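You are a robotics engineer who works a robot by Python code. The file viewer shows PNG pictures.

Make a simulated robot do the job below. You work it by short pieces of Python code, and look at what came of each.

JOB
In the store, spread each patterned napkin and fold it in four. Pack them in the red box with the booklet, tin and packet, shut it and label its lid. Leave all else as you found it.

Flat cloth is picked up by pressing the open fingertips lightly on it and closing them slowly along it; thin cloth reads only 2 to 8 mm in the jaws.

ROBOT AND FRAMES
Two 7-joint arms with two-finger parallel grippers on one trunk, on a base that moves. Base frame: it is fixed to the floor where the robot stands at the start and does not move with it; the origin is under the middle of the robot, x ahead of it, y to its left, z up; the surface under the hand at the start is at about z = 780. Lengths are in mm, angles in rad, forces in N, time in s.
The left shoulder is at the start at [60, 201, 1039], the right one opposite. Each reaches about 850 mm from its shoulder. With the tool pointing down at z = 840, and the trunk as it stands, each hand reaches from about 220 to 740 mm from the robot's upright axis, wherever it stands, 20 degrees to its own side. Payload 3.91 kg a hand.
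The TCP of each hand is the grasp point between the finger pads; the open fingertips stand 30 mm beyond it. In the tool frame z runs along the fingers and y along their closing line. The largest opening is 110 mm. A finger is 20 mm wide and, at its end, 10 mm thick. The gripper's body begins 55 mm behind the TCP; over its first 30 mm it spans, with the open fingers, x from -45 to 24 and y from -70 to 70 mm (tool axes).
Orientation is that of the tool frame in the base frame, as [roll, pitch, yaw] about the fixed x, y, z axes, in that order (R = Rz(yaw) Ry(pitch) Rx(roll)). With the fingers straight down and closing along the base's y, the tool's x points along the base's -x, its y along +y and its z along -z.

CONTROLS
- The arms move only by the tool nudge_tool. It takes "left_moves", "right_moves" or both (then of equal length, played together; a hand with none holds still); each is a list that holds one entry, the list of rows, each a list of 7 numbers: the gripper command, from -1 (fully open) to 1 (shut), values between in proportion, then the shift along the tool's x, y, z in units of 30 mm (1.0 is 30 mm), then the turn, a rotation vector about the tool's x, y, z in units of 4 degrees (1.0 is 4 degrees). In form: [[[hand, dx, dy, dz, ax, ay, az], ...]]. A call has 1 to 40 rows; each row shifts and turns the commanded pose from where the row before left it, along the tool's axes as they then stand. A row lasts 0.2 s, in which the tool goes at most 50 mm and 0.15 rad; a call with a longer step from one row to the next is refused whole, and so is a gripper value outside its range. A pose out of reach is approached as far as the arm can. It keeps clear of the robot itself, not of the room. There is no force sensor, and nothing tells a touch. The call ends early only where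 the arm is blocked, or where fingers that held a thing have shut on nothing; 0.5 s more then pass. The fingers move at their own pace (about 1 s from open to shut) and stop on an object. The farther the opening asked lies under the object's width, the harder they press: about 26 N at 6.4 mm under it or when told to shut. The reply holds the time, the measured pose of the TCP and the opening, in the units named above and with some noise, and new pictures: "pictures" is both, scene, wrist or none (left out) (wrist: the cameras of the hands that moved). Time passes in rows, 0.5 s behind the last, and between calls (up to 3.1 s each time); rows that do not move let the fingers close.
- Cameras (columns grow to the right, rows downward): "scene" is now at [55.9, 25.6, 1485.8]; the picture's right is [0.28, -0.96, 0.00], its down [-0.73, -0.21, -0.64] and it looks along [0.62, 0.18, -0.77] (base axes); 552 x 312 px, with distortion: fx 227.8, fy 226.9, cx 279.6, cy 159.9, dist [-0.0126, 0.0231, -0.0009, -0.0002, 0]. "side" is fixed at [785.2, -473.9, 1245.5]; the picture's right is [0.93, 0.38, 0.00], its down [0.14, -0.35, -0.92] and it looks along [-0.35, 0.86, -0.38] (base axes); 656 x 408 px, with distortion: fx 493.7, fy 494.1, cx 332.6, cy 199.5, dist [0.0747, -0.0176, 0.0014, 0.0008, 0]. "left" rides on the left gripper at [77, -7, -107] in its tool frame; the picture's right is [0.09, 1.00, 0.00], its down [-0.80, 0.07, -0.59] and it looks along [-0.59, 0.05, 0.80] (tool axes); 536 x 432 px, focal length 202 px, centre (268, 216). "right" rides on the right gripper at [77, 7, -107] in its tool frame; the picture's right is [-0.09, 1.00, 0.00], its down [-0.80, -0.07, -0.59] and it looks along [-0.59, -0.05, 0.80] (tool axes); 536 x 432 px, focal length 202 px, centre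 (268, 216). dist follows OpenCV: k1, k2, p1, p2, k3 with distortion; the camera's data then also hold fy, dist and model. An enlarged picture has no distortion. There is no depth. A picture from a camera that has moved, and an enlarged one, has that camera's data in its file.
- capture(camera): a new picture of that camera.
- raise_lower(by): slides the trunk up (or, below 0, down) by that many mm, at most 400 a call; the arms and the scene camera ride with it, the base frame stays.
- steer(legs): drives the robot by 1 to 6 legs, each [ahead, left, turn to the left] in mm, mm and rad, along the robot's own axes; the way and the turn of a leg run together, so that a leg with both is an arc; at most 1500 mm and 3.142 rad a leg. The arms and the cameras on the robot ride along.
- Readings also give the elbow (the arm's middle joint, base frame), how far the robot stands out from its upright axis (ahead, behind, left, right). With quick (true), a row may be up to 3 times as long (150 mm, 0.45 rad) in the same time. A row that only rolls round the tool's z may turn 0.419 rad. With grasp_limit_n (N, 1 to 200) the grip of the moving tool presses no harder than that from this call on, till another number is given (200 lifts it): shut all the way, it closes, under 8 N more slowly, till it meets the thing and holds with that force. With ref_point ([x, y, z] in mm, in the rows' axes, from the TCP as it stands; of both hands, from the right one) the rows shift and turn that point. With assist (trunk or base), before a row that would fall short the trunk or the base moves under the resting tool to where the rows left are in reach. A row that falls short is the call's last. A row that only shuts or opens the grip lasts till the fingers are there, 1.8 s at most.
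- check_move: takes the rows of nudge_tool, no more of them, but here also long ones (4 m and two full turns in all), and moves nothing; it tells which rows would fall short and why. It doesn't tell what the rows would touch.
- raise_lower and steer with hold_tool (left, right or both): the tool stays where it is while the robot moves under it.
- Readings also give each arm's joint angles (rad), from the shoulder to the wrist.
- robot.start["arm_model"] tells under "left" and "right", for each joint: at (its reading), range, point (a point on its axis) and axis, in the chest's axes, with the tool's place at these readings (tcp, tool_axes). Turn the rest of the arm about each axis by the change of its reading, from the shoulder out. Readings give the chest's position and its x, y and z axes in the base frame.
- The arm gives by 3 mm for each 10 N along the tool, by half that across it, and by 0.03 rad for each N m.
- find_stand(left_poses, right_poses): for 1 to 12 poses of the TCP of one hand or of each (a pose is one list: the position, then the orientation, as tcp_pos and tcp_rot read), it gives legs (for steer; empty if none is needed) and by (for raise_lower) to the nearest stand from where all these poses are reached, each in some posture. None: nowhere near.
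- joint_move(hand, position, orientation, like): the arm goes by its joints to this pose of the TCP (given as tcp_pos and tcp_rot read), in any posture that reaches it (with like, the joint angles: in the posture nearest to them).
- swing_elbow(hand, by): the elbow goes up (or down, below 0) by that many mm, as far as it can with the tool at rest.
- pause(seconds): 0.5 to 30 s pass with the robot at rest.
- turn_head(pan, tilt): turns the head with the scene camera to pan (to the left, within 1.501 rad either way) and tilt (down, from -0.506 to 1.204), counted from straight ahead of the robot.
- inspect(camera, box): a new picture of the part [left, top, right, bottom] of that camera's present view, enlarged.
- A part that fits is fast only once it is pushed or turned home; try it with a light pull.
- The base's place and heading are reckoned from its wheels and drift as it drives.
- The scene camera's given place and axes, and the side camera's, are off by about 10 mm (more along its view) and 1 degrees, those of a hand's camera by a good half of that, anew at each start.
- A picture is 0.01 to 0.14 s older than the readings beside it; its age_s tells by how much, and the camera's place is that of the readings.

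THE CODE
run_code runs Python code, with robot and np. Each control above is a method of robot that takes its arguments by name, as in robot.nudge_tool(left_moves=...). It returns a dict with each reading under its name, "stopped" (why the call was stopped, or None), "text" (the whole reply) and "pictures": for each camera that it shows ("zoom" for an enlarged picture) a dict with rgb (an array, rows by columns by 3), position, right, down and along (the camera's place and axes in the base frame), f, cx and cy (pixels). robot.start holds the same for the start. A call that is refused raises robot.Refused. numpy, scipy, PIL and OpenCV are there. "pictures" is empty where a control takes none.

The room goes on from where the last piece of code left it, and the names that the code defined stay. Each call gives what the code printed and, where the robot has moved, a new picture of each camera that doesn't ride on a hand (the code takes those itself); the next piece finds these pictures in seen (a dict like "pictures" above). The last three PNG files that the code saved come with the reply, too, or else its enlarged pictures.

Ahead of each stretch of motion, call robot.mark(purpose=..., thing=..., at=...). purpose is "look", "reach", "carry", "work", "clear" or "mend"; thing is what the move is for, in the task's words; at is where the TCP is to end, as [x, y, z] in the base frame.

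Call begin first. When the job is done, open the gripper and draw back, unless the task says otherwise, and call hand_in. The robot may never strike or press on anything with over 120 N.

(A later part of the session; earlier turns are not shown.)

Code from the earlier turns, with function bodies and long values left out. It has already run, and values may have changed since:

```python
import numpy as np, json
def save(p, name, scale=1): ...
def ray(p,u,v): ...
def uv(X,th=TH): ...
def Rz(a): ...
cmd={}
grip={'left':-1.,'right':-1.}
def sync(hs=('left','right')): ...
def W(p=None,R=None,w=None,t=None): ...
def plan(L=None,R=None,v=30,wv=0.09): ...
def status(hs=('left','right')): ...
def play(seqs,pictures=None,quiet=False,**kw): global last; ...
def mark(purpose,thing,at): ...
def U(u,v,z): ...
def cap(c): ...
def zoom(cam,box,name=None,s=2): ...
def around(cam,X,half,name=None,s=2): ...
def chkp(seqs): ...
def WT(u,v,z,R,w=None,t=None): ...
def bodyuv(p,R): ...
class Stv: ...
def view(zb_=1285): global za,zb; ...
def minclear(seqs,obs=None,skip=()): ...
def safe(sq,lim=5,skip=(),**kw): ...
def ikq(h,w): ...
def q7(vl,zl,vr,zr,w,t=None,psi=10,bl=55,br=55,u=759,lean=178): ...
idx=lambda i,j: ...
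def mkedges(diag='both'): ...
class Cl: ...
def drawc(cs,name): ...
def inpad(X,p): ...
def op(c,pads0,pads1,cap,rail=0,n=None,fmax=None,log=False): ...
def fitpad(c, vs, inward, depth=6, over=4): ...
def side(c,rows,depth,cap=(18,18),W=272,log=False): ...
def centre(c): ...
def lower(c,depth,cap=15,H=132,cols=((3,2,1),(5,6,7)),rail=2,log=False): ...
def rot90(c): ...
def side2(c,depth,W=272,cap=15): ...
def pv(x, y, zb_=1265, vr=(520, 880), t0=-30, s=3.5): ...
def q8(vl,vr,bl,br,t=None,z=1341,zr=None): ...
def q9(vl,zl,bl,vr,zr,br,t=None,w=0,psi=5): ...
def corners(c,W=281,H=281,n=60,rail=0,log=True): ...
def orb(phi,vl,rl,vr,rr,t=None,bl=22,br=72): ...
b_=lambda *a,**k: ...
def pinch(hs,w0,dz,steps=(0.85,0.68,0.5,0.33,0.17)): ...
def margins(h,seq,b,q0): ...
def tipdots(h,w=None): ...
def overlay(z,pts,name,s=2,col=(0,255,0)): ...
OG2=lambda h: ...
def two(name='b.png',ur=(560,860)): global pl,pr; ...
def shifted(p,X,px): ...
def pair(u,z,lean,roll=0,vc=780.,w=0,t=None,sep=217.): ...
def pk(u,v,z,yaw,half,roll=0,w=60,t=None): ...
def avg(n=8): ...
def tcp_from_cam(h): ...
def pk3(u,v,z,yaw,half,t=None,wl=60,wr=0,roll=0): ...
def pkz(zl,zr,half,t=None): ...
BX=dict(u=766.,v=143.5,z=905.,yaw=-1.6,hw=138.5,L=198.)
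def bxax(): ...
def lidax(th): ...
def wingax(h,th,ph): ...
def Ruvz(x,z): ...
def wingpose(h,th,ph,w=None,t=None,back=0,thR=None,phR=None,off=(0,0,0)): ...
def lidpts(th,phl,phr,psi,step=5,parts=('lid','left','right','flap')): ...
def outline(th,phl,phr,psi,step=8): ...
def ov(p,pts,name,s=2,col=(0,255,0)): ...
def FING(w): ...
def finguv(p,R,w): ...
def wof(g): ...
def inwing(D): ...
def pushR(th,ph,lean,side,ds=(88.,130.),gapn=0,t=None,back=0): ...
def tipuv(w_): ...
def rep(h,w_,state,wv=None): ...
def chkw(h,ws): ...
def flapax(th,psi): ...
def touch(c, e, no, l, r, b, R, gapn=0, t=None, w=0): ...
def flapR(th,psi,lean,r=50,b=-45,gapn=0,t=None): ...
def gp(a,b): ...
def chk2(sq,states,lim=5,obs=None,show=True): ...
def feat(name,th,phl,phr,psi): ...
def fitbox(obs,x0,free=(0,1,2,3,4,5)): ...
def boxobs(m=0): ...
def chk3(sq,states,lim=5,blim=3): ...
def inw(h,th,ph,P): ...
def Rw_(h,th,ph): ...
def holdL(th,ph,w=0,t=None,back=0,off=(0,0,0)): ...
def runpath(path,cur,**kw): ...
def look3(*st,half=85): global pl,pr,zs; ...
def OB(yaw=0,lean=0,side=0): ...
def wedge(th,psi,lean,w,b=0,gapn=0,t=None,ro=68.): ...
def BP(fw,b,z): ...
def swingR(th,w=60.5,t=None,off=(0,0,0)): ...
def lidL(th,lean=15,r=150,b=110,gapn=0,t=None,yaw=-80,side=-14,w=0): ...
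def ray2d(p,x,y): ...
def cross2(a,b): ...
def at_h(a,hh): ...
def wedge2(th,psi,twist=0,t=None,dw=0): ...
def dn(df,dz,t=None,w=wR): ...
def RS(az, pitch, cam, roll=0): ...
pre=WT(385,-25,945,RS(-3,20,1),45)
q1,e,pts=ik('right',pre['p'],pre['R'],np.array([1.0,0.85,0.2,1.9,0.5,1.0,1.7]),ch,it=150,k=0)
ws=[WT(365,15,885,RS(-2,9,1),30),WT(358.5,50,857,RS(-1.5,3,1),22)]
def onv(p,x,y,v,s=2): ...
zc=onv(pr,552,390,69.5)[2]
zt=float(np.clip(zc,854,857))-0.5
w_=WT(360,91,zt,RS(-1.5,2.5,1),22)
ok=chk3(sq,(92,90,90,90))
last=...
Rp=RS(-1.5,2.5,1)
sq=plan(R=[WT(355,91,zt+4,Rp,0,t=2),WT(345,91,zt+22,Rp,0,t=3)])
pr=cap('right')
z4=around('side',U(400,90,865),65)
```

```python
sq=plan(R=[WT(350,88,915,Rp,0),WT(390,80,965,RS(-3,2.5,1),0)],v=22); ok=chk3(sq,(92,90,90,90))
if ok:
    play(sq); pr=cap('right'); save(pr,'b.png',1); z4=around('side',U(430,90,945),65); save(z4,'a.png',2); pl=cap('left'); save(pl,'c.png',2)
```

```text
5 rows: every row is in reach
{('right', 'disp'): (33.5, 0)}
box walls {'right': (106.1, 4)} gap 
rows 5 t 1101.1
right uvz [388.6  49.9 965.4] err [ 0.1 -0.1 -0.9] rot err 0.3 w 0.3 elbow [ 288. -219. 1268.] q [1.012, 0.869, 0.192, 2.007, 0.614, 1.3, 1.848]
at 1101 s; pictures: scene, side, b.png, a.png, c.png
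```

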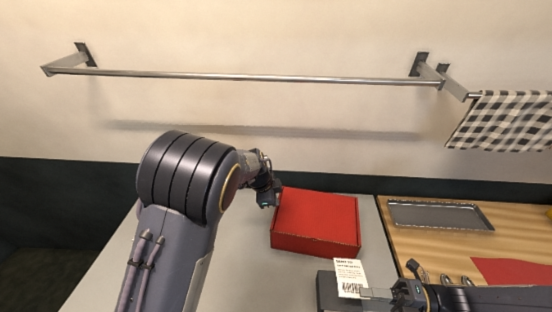

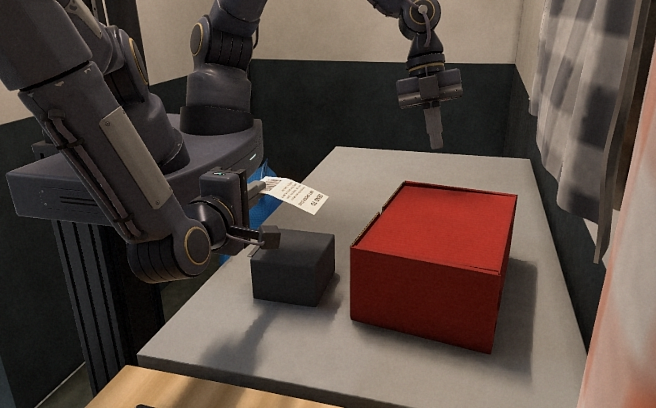

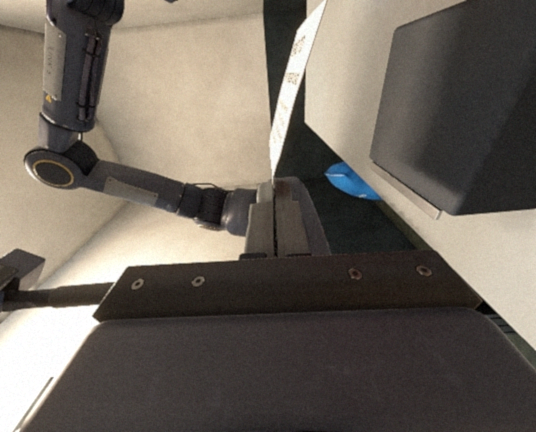

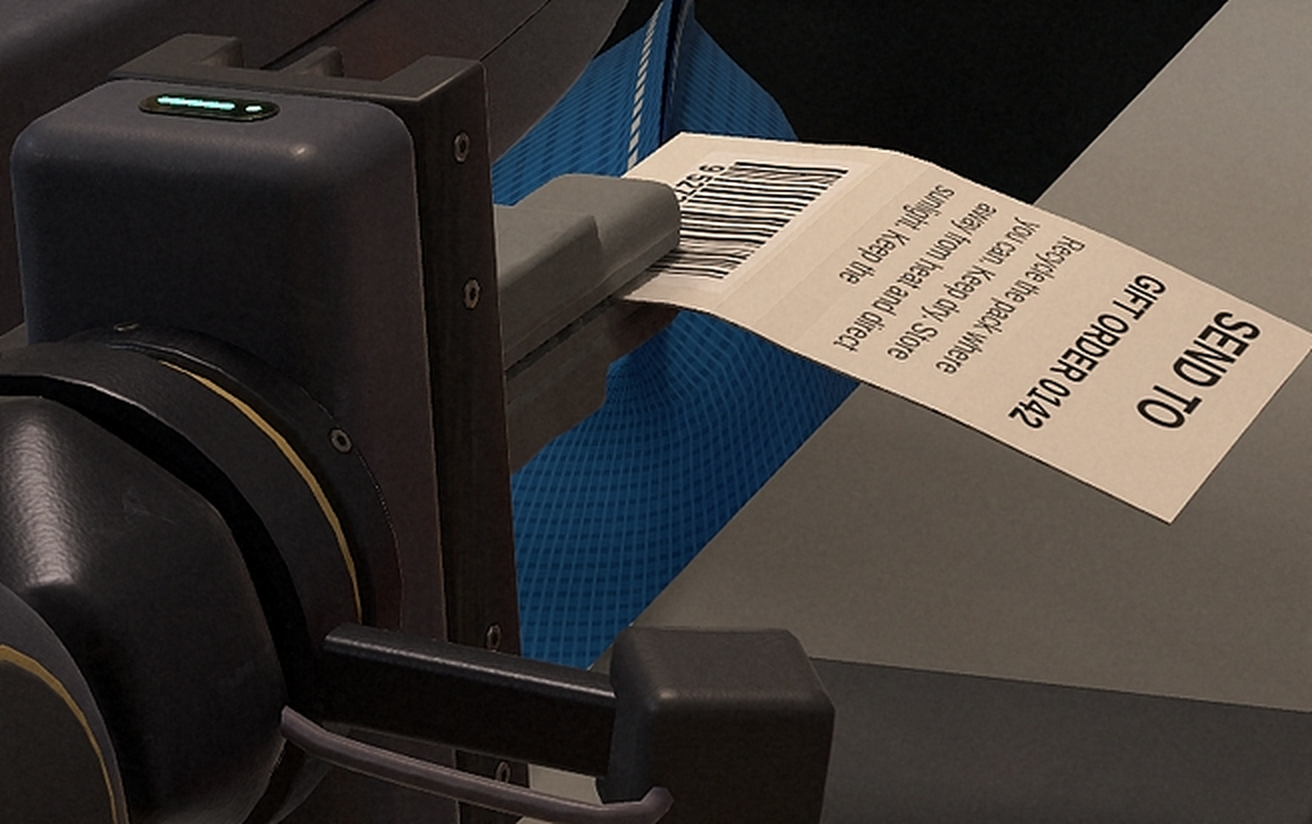

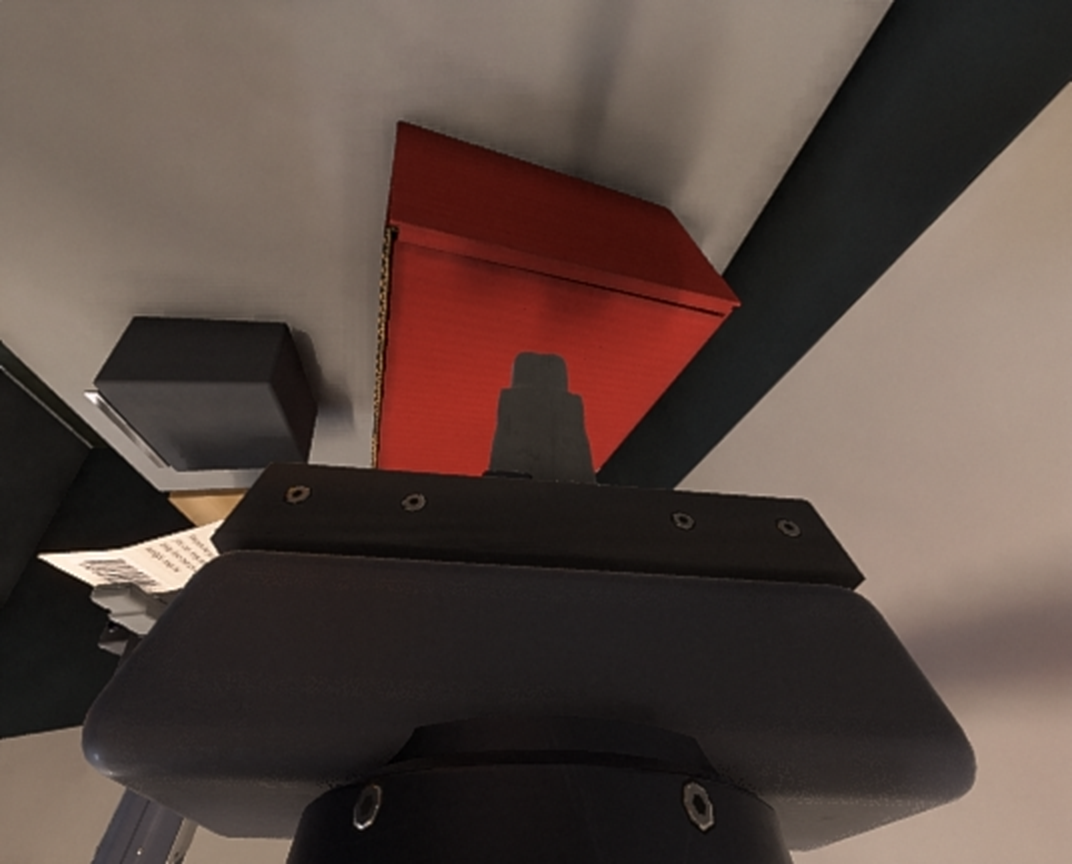

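```python
def layR(z,roll=14,pitch=3.5,b=-76,fw=146,w=0,t=None):
    R=RS(BX['yaw'],pitch,1); R2=R*Rz(roll)
    if R2.apply([1,0,0.])[2]>0: R2=R*Rz(-roll)
    return WT(*BP(fw,b,z),R2,w,t)
Rs=[WT(480,78,980,RS(-5,3,1),0),layR(975,7,fw=175),layR(957,12),layR(946,14)]
Ls=[WT(655,280,985,OB(-80,15,-14),0),WT(675,230,985,OB(-80,15,-14),0),lidL(91.9,15,r=66,b=10,gapn=62),lidL(91.9,15,r=62,b=-35,gapn=38)]
sq=plan(Ls,Rs,v=28,wv=0.1); ok=chk3(sq,(91.9,90,90,90))
for z in (924,922):
    w_=layR(z); X=np.r_[bodyuv(w_['p'],w_['R'])]; print(z,'body',boxobs().query(X)[0].min().round(1),'fing',boxobs().query(finguv(w_['p'],w_['R'],0))[0].min().round(1),'table',X[:,2].min().round())
mark('carry','label',layR(923)['p'])
if ok:
    play(sq); pr=cap('right'); save(pr,'b.png',2); z4=around('side',U(660,70,925),75); save(z4,'a.png',2); zs=around('scene',U(660,130,910),60,'c.png',2)
```

```text
12 rows: every row is in reach
{('left', 'fing-lid'): (39.5, 11), ('right', 'body-lid'): (25.6, 11), ('right', 'fing-lid'): (30.6, 11)}
box walls {'left': (59.4, 11), 'right': (15.7, 11)} gap 98.0
924 body 14.3 fing 4.9 table 856.0
922 body 14.2 fing 3.3 table 854.0
rows 12 t 1104.6
left uvz [703.3 125.8 974.5] err [-0.2 -0.1  0.6] rot err 0.3 w 0.0 elbow [ 380.  265. 1291.] q [-0.812, 1.344, -0.757, 0.969, -2.417, -0.887, 1.792]
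right uvz [608.7  61.4 947. ] err [ 0.3  0.1 -0.8] rot err 0.3 w 0.3 elbow [ 388. -169. 1209.] q [0.677, 1.124, 0.244, 1.381, 0.848, 1.339, 2.452]
at 1105 s; pictures: scene, side, b.png, a.png, c.png
```

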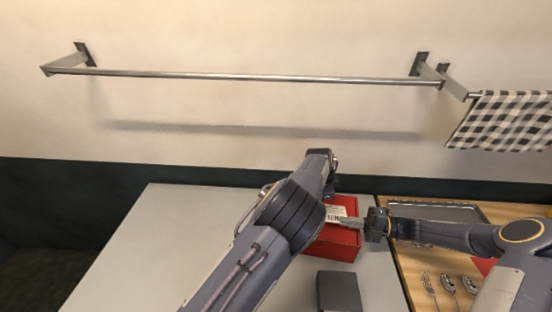

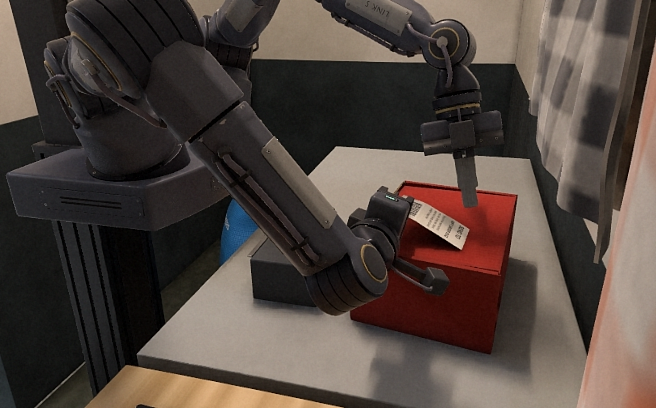

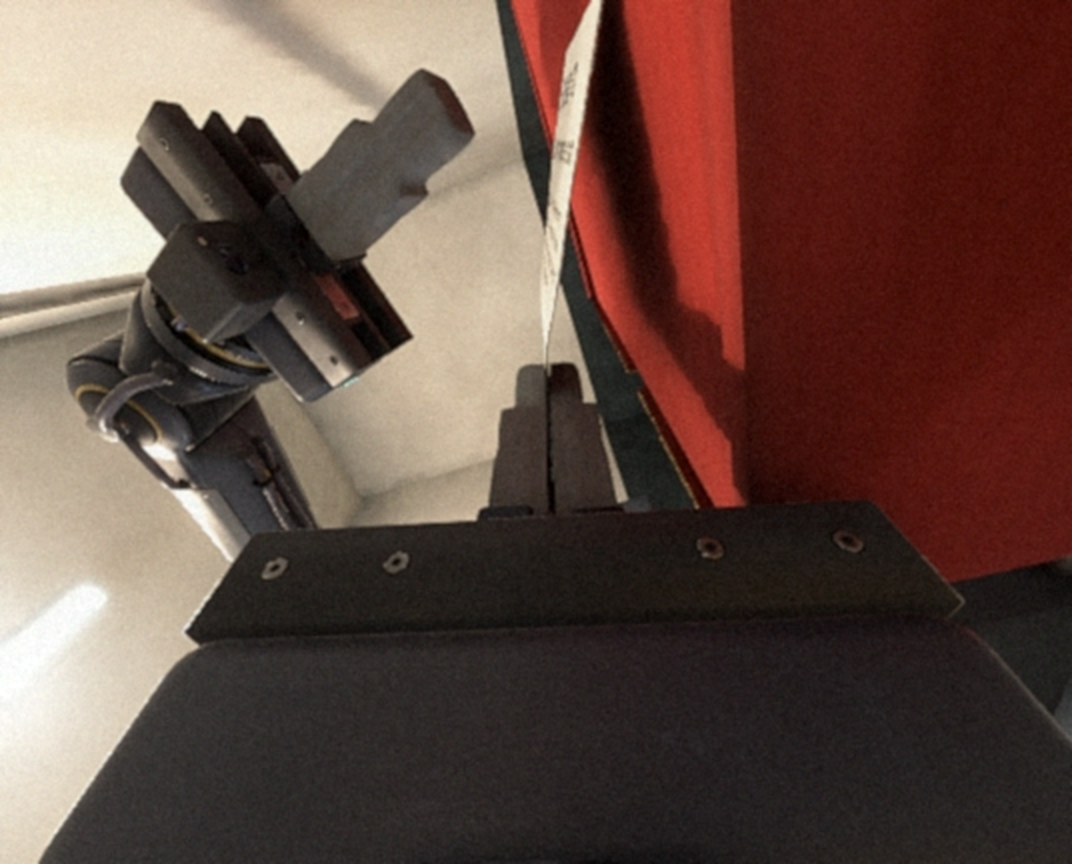

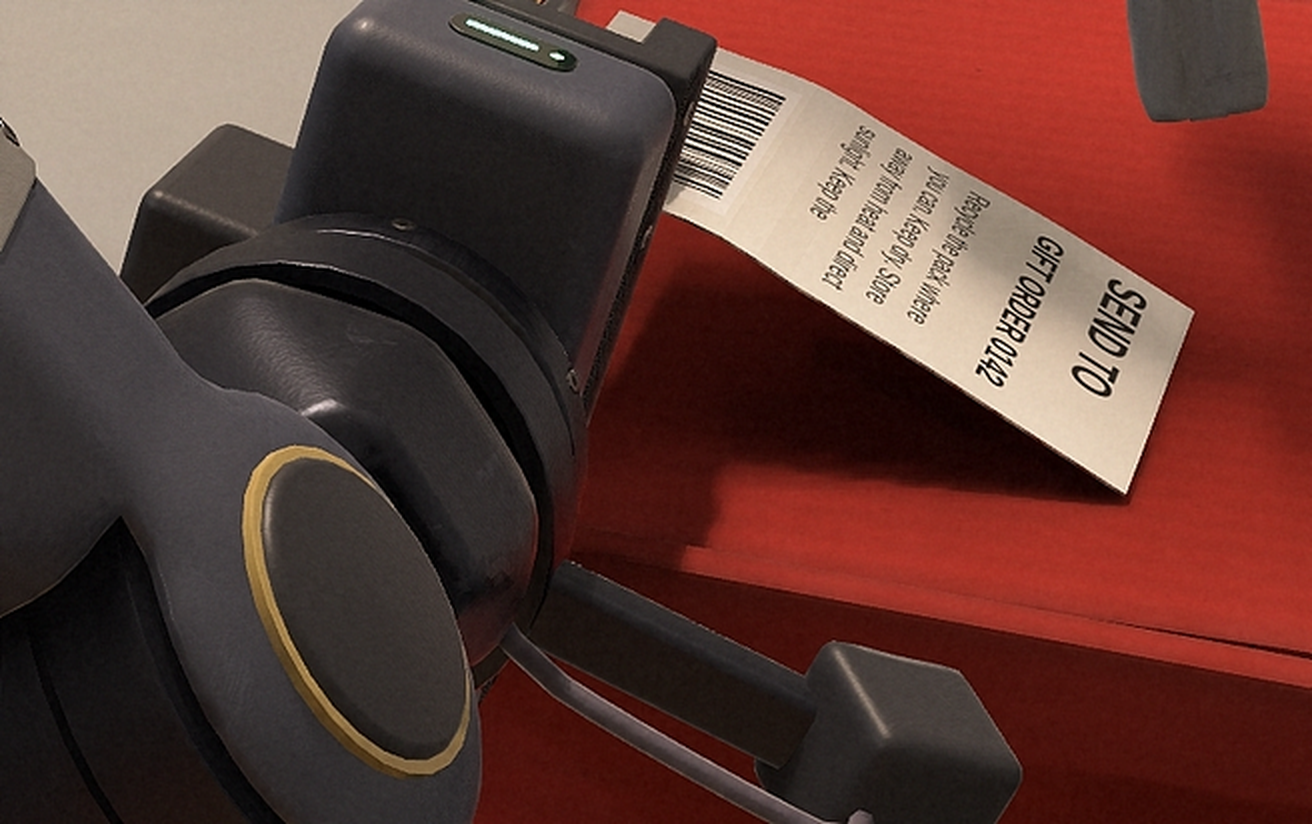

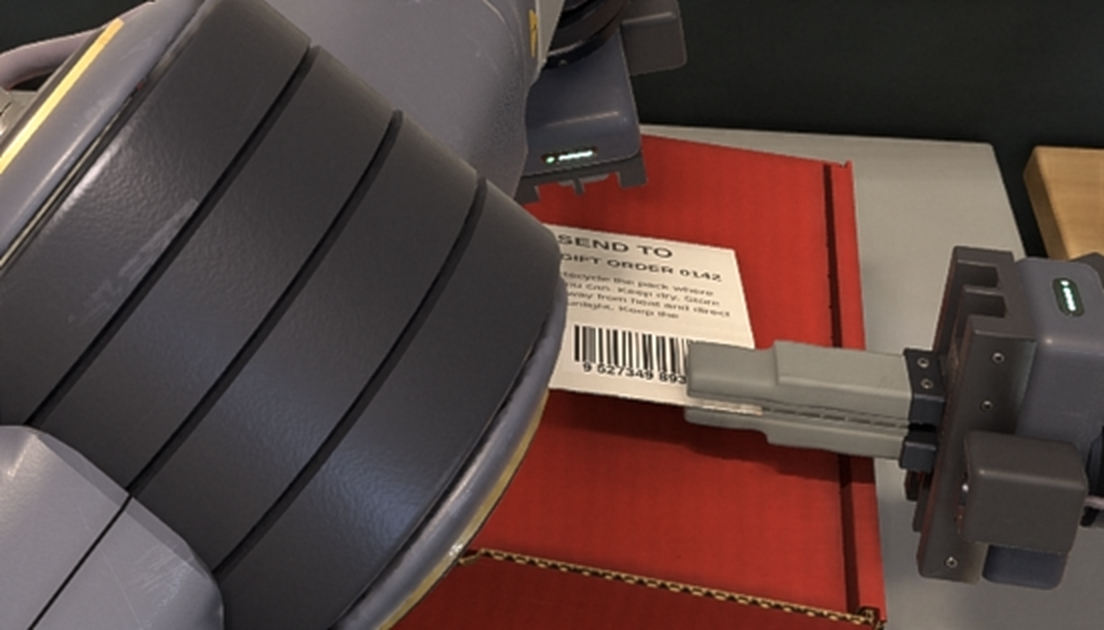

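```python
Rs=[layR(934,14,fw=150,t=2),layR(923,14,fw=153,t=2),layR(923,14,fw=153,t=2)]
Ls=[lidL(91.9,15,r=66,b=-44,gapn=22),lidL(91.9,15,r=68,b=-48,gapn=9),lidL(91.9,15,r=68,b=-48,gapn=-0.5)]
sq=plan(Ls,Rs,v=14,wv=0.1); ok=chk3(sq,(91.9,90,90,90))
mark('work','label',Ls[-1]['p'])
if ok:
    play(sq); pr=cap('right'); save(pr,'b.png',2); z4=around('side',U(670,70,915),60); save(z4,'a.png',2); pl=cap('left'); save(pl,'c.png',2)
```

```text
6 rows: every row is in reach
{('left', 'fing-lid'): (2.4, 5), ('right', 'body-lid'): (24.2, 5), ('right', 'fing-lid'): (8.1, 3)}
box walls {'left': (46.2, 5), 'right': (3.8, 3)} gap 82.0
rows 6 t 1106.0
left uvz [696.4 113.3 936.5] err [-0.5 -0.4  1.3] rot err 0.4 w 0.0 elbow [ 383.  254. 1271.] q [-0.813, 1.412, -0.74, 0.969, -2.386, -0.824, 1.789]
right uvz [601.7  62.1 923.8] err [ 0.3 -0.2 -1. ] rot err 0.2 w 0.3 elbow [ 391. -170. 1193.] q [0.691, 1.171, 0.232, 1.37, 0.84, 1.332, 2.412]
at 1106 s; pictures: scene, side, b.png, a.png, c.png
```

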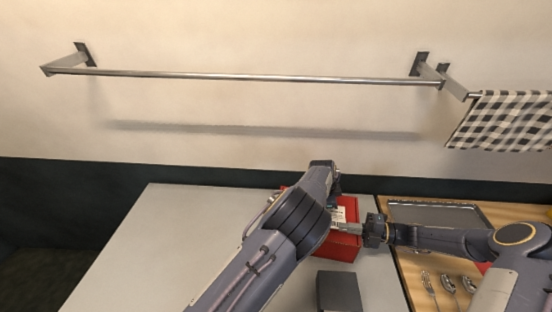

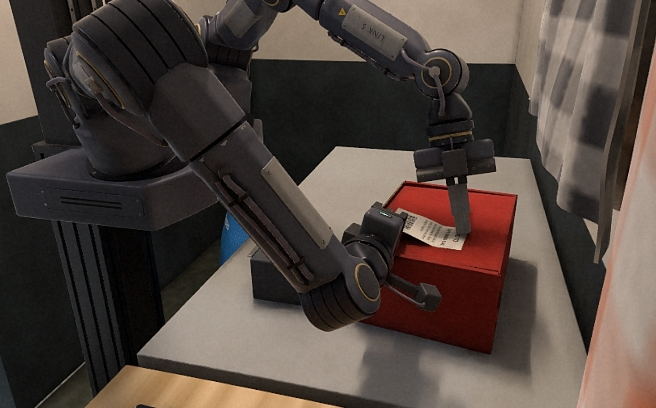

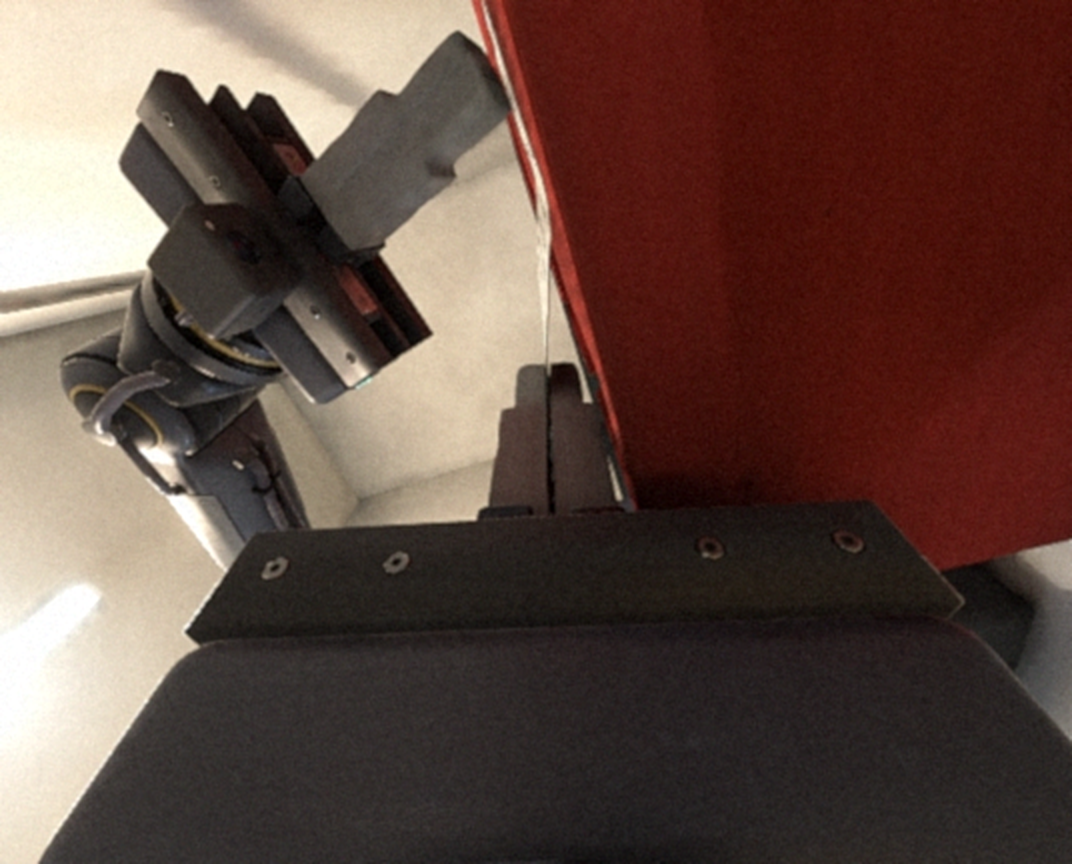

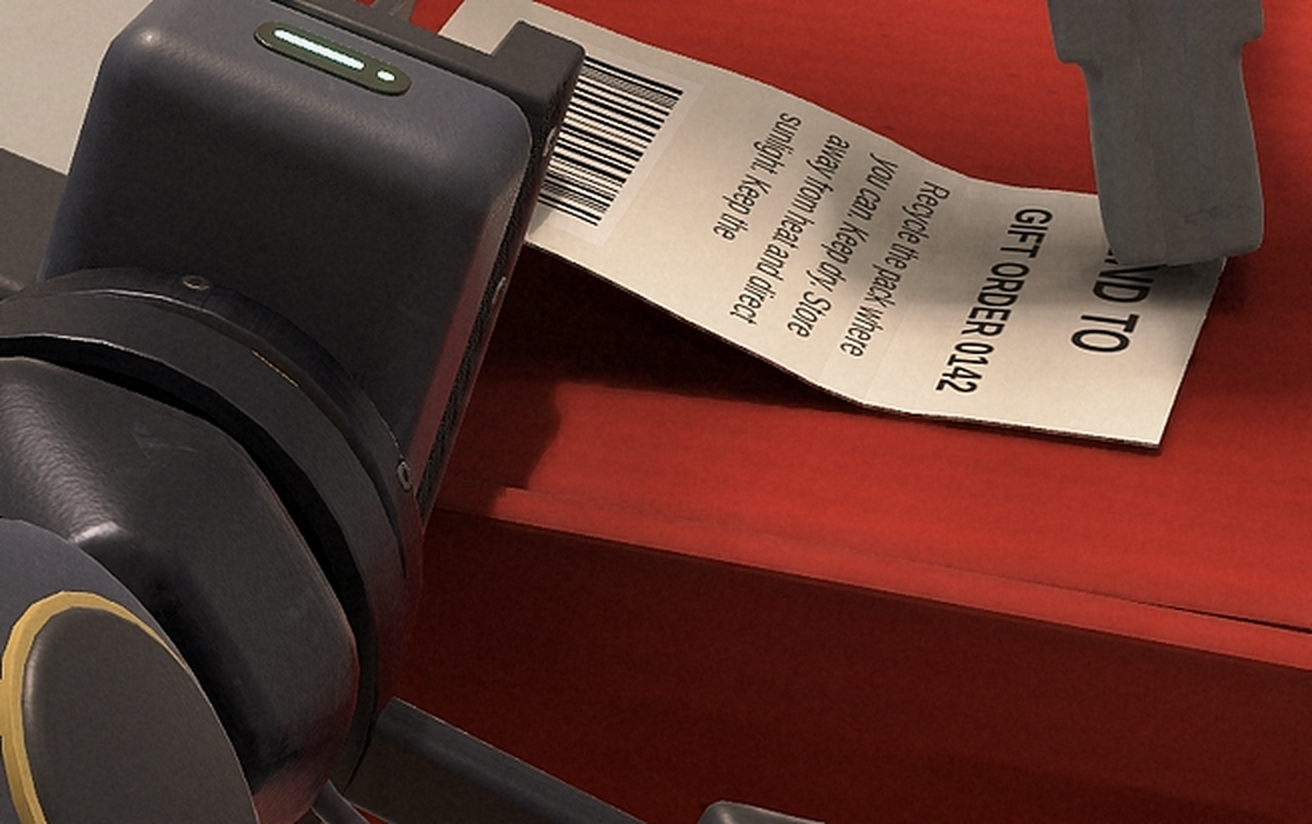

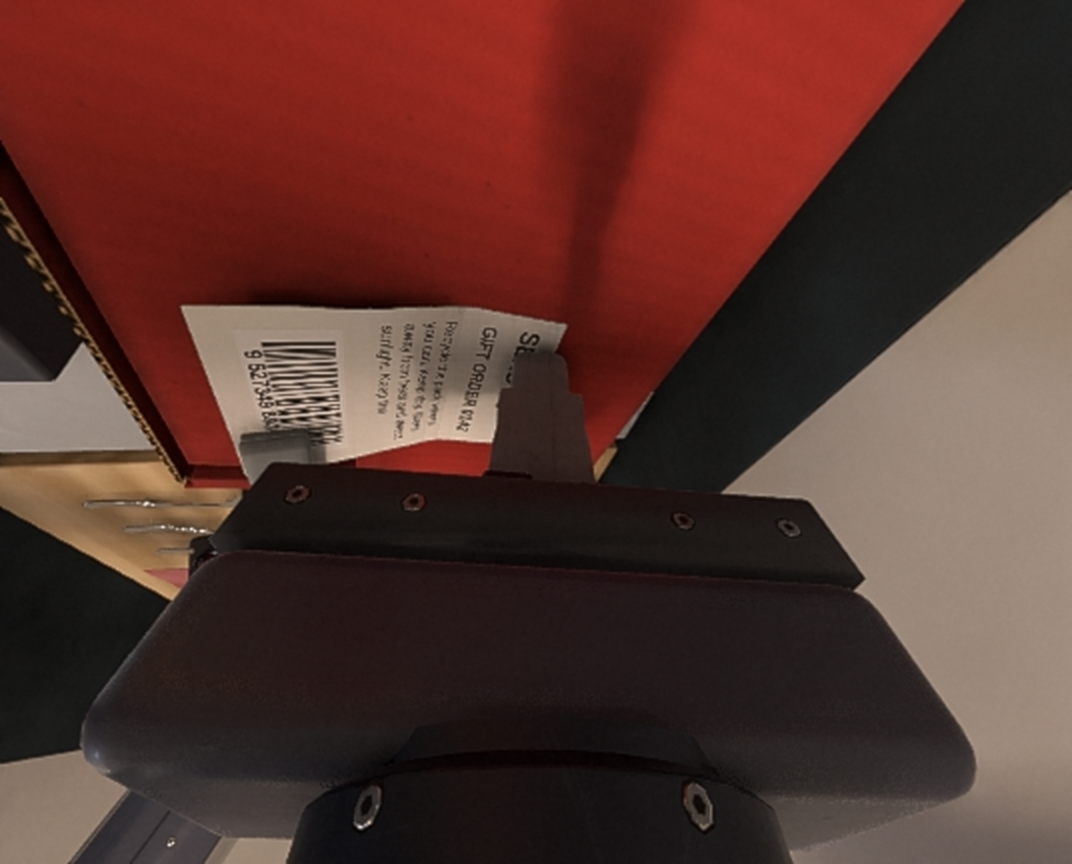

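```python
Lp_=lidL(91.9,15,r=68,b=-48,gapn=-2.0)
play(plan(L=[Lp_]),quiet=True); status(['left'])
Rs=[layR(929,14,fw=153,w=14,t=3),layR(929,14,fw=153,w=14,t=1),layR(930,14,b=-112,fw=155,w=14,t=2.5),layR(965,8,8,b=-175,fw=165,w=40)]
sq=plan(R=Rs,v=25); ok=chk3(sq,(91.9,90,90,90),blim=2)
mark('clear','label',Rs[-1]['p'])
if ok:
    play(sq); status(['left']); z4=around('side',U(670,70,915),60); save(z4,'a.png',2); pl=cap('left'); save(pl,'c.png',2)
```

```text
left uvz [696.4 113.3 936.2] err [-0.6 -0.4  2.5] rot err 0.4 w 0.0 elbow [ 384.  254. 1270.] q [-0.812, 1.414, -0.74, 0.967, -2.386, -0.824, 1.789]
10 rows: every row is in reach
{('right', 'body-lid'): (24.2, 0), ('right', 'fing-lid'): (7.4, 4)}
box walls {'right': (1.7, 6)} gap
at 1106 s; pictures: scene, side
```

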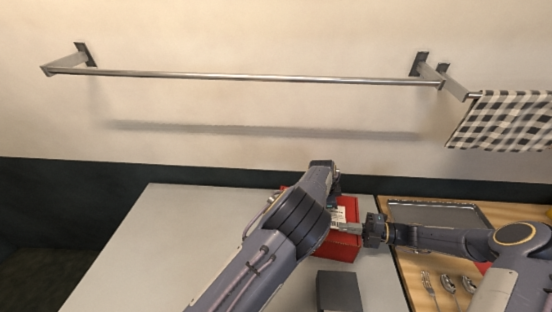

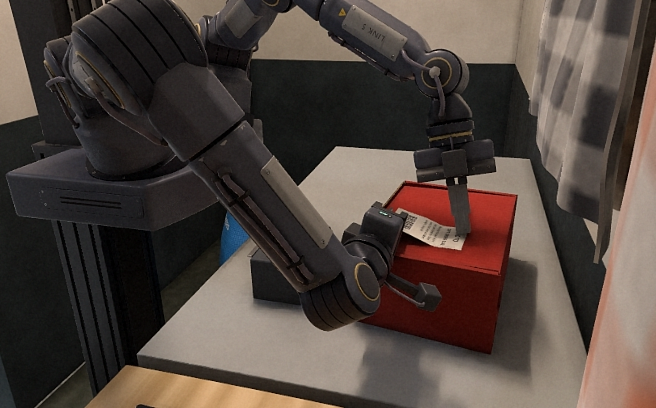

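```python
Rs=[layR(926,14,fw=152,w=13,t=1),layR(930,14,fw=150.5,w=13,t=3),layR(933.5,14,b=-112,fw=152,w=13,t=3),layR(965,8,8,b=-175,fw=165,w=40)]
sq=plan(R=Rs,v=25); ok=chk3(sq,(91.9,90,90,90),blim=1)
if ok:
    play(sq); status(['left']); z4=around('side',U(670,70,915),60); save(z4,'a.png',2); pl=cap('left'); save(pl,'c.png',2)
```

```text
10 rows: every row is in reach
{('right', 'body-lid'): (24.3, 0), ('right', 'fing-lid'): (5.3, 0)}
box walls {'right': (1.4, 0)} gap 
rows 10 t 1108.9
right uvz [574.4 -34.2 968.8] err [-0.5 -0.7 -0.4] rot err 0.3 w 40.0 elbow [ 346. -194. 1240.] q [0.81, 0.993, 0.204, 1.349, 0.731, 1.489, 2.403]
left uvz [696.5 113.3 935.9] err [-0.5 -0.5  2.2] rot err 0.3 w 0.0 elbow [ 384.  254. 1270.] q [-0.812, 1.412, -0.74, 0.967, -2.384, -0.824, 1.787]
at 1109 s; pictures: scene, side, a.png, c.png
```

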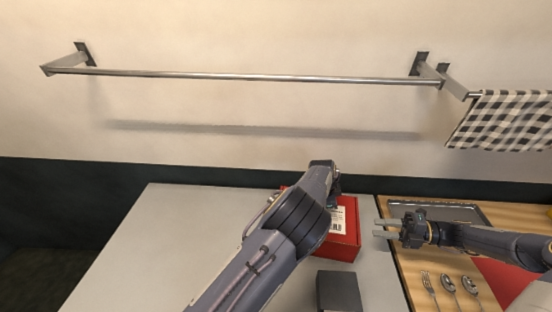

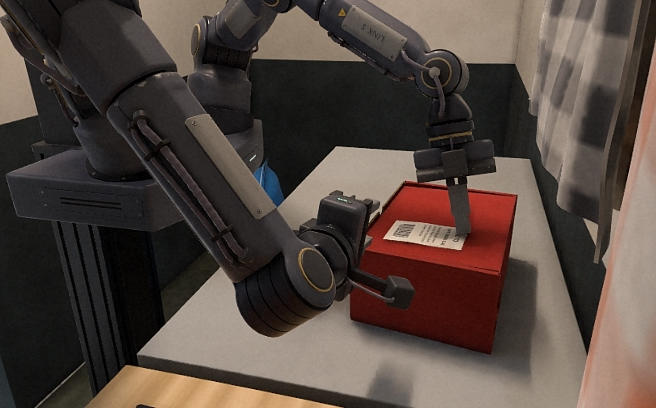

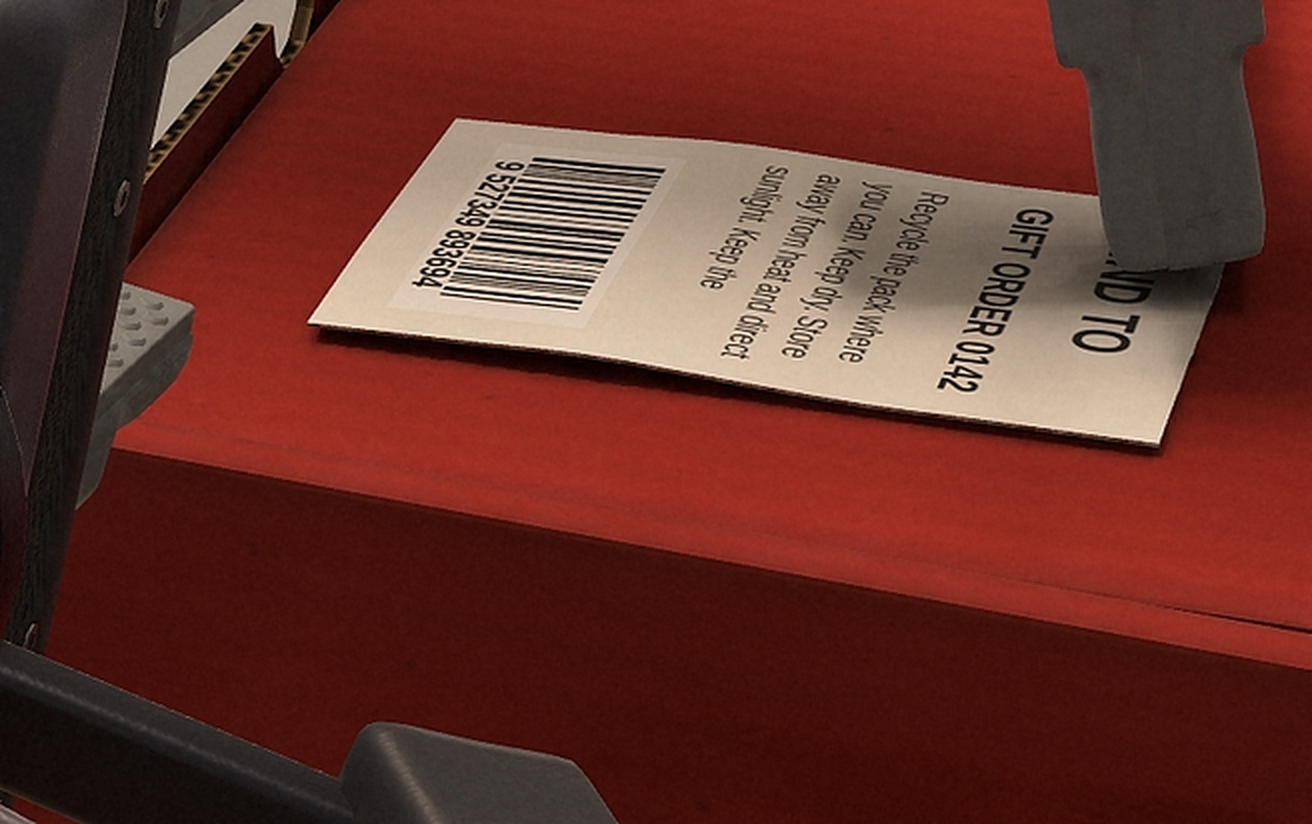

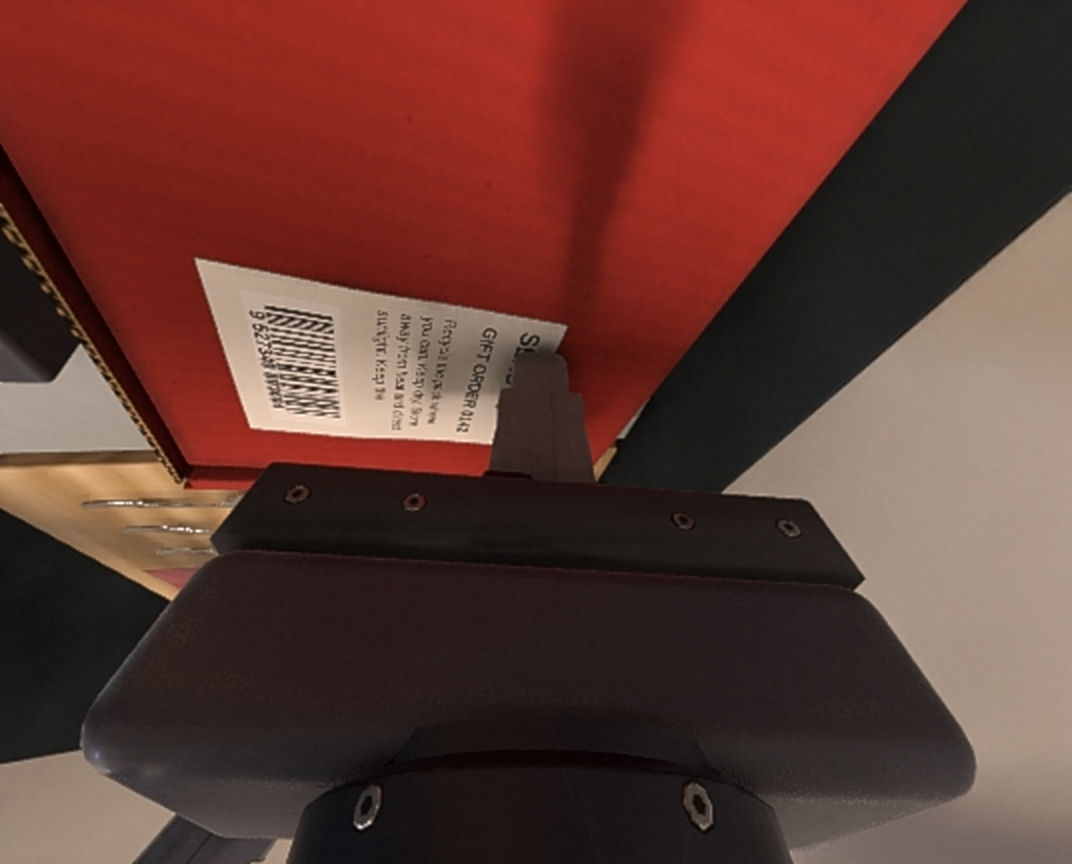

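```python
def dab(r,b,th=92.0,depth=2.2,lift=9):
    return [lidL(th,15,r=r,b=b,gapn=lift,t=1.5),lidL(th,15,r=r,b=b,gapn=-depth,t=2),lidL(th,15,r=r,b=b,gapn=-depth,t=1)]
mark('work','label',lidL(92,15,r=146,b=-68)['p'])
sq=plan(L=[lidL(92,15,r=74,b=-52,gapn=9,t=1.5)]+dab(110,-68),v=20); assert 'every row' in chkp(sq); play(sq)
sq=plan(L=[lidL(92,15,r=116,b=-68,gapn=9,t=1.5)]+dab(148,-68,th=92.3),v=20); play(sq)
z4=around('side',U(670,70,915),60); save(z4,'a.png',2); pl=cap('left'); save(pl,'c.png',1)
```

```text
7 rows: every row is in reach
rows 7 t 1110.4
left uvz [652.1  99.4 934.4] err [-0.3 -0.7  2.5] rot err 0.3 w 0.0 elbow [ 356.  243. 1295.] q [-0.911, 1.356, -0.698, 1.15, -2.381, -0.721, 1.785]
rows 7 t 1111.9
left uvz [614.7 105.2 932.8] err [-0.3 -0.6  3. ] rot err 0.3 w 0.0 elbow [ 335.  242. 1318.] q [-0.983, 1.292, -0.677, 1.332, -2.34, -0.627, 1.733]
at 1112 s; pictures: scene, side, a.png, c.png
```

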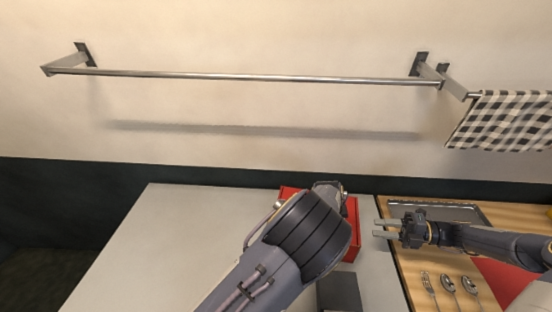

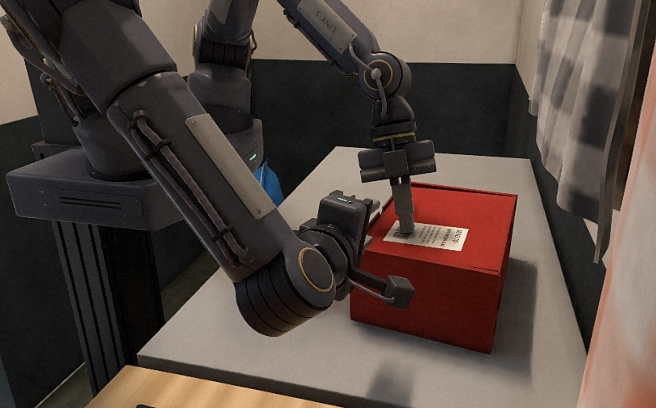

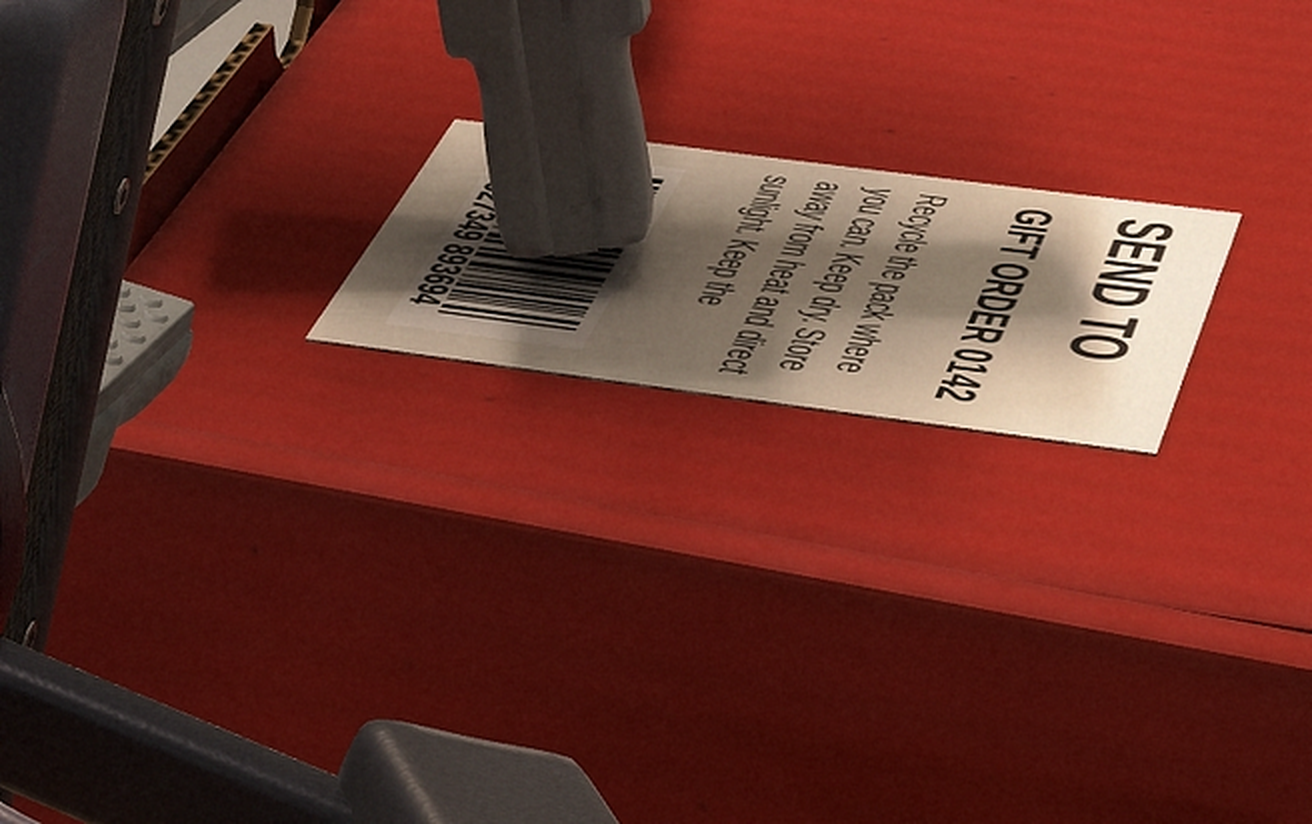

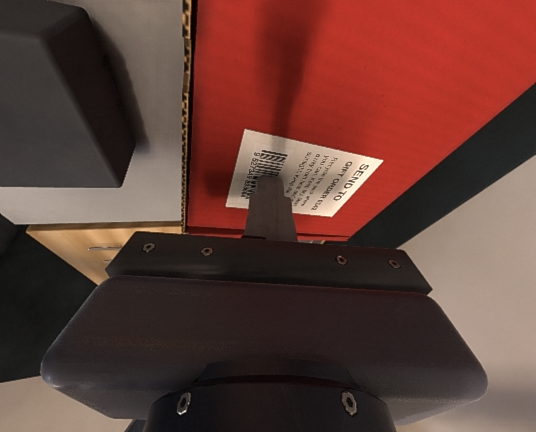

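```python
zb=z4
mark('work','label',lidL(92.3,15,r=136,b=-68)['p'])
Ls=[lidL(92.3,15,r=148,b=-68,gapn=-0.4,t=1.5),lidL(92.3,15,r=142,b=-68,gapn=-0.4,t=1.5),lidL(92.3,15,r=136,b=-68,gapn=-0.3,t=1.5)]
play(plan(L=Ls,v=20))
z4=around('side',U(670,70,915),60)
def labcorners(z):
    g=np.array(z['rgb']).astype(float); m=((g[...,1]>0.62*g[...,0])&(g[...,0]>95)).astype(np.uint8); m[:55]=0; m[:,:130]=0; m[240:]=0
    ys,xs=np.nonzero(m); P=np.c_[xs,ys]; return [tuple(int(c) for c in P[np.argmax(P@np.array(d))]) for d in ((-1,0.3),(0.5,1),(1,-0.3))]
print(labcorners(zb),labcorners(z4)); save(z4,'a.png',2)
```

```text
rows 5 t 1113.3
left uvz [625.3 103.3 933.3] err [-1.4 -0.7  1.1] rot err 0.5 w 0.0 elbow [ 340.  241. 1310.] q [-0.965, 1.312, -0.689, 1.278, -2.346, -0.665, 1.747]
[(153, 169), (578, 226), (620, 107)] [(130, 60), (620, 231), (652, 110)]
at 1113 s; pictures: scene, side, a.png
```

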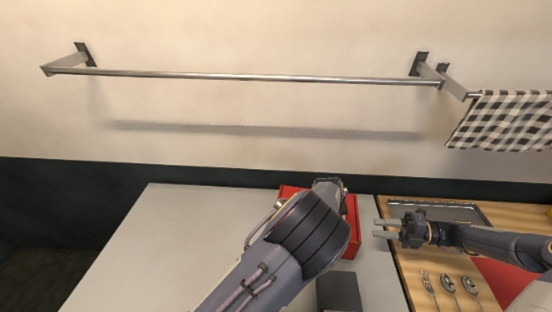

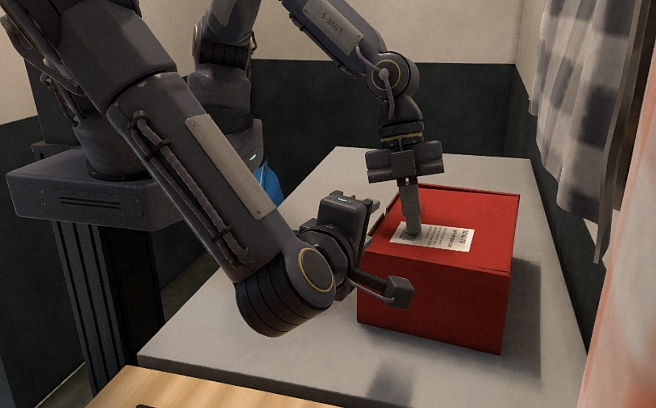

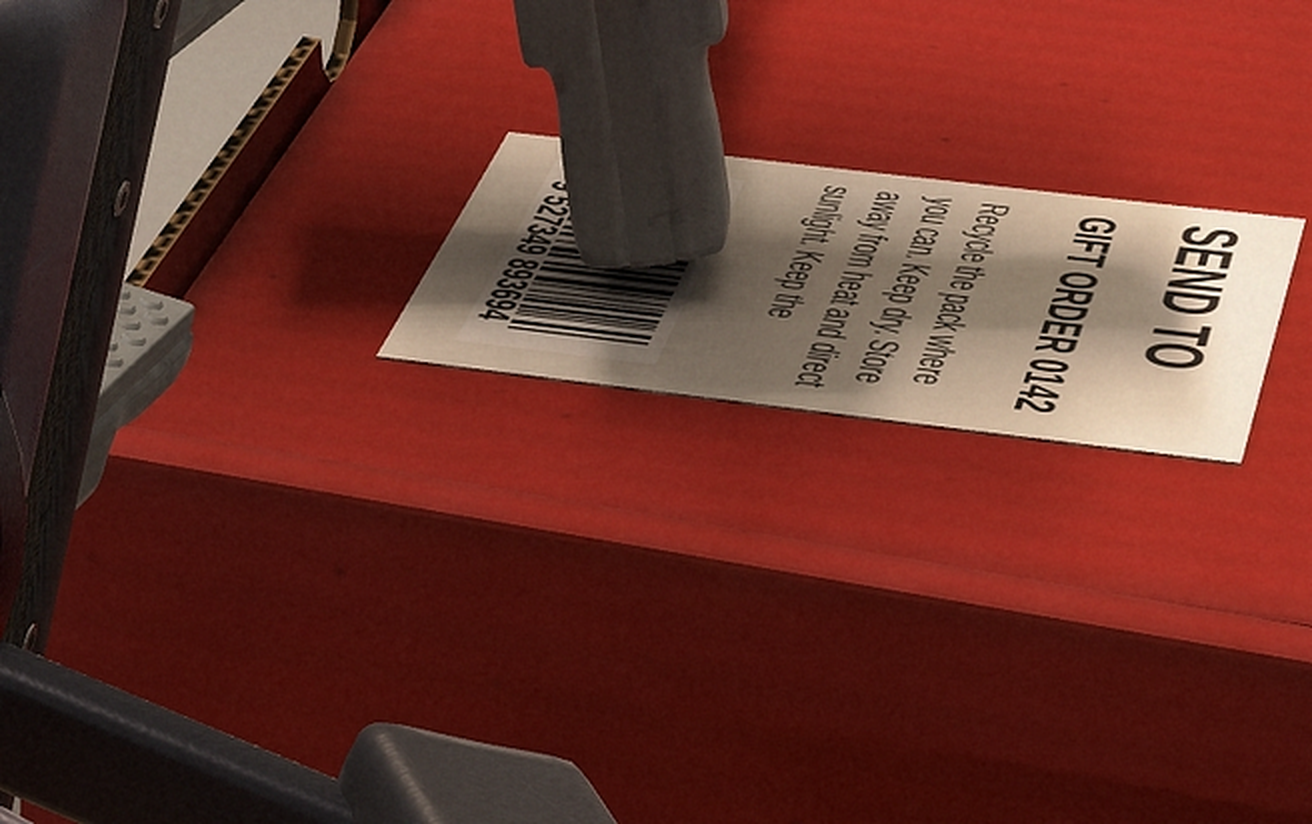

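```python
BX.update(u=BX['u']+7,v=BX['v']+2,yaw=-6.7)
pL,RL=cmd['left']; pR,RR=cmd['right']
Ls=[W(pL+U(-2,3,25),RL,0),W(pL+U(-25,90,85),RL,55),W(pL+U(-60,250,115),OB(-80,12,-10),100)]
Rs=[W(pR+U(-8,-10,8),RR,50),W(pR+U(-35,-35,30),RR,75),W(pR+U(-70,-60,55),RR,100)]
sq=plan(Ls,Rs,v=30); ok=chk3(sq,(92.3,90,90,90),blim=4)
mark('clear','red box',Ls[-1]['p'])
if ok:
    play(sq); zs=around('scene',U(640,150,880),70,'a.png',2); z4=around('side',U(660,120,880),120,'b.png',2); pl=cap('left'); save(pl,'c.png',2)
```

```text
10 rows: every row is in reach
{('left', 'fing-lid'): (30.1, 0)}
box walls {'left': (51.4, 0), 'right': (53.3, 0)} gap 173.0
rows 10 t 1116.4
left uvz [ 566.1  352.9 1047.9] err [-0.7 -1.1  0.7] rot err 0.2 w 100.0 elbow [ 281.  377. 1439.] q [-0.974, 0.724, -0.979, 1.847, -2.538, -0.75, 1.377]
right uvz [ 504.7  -93.3 1023.5] err [-0.3  0.2 -0.7] rot err 0.0 w 100.2 elbow [ 292. -204. 1292.] q [0.948, 0.798, 0.166, 1.457, 0.686, 1.656, 2.372]
at 1116 s; pictures: scene, side, a.png, b.png, c.png
```

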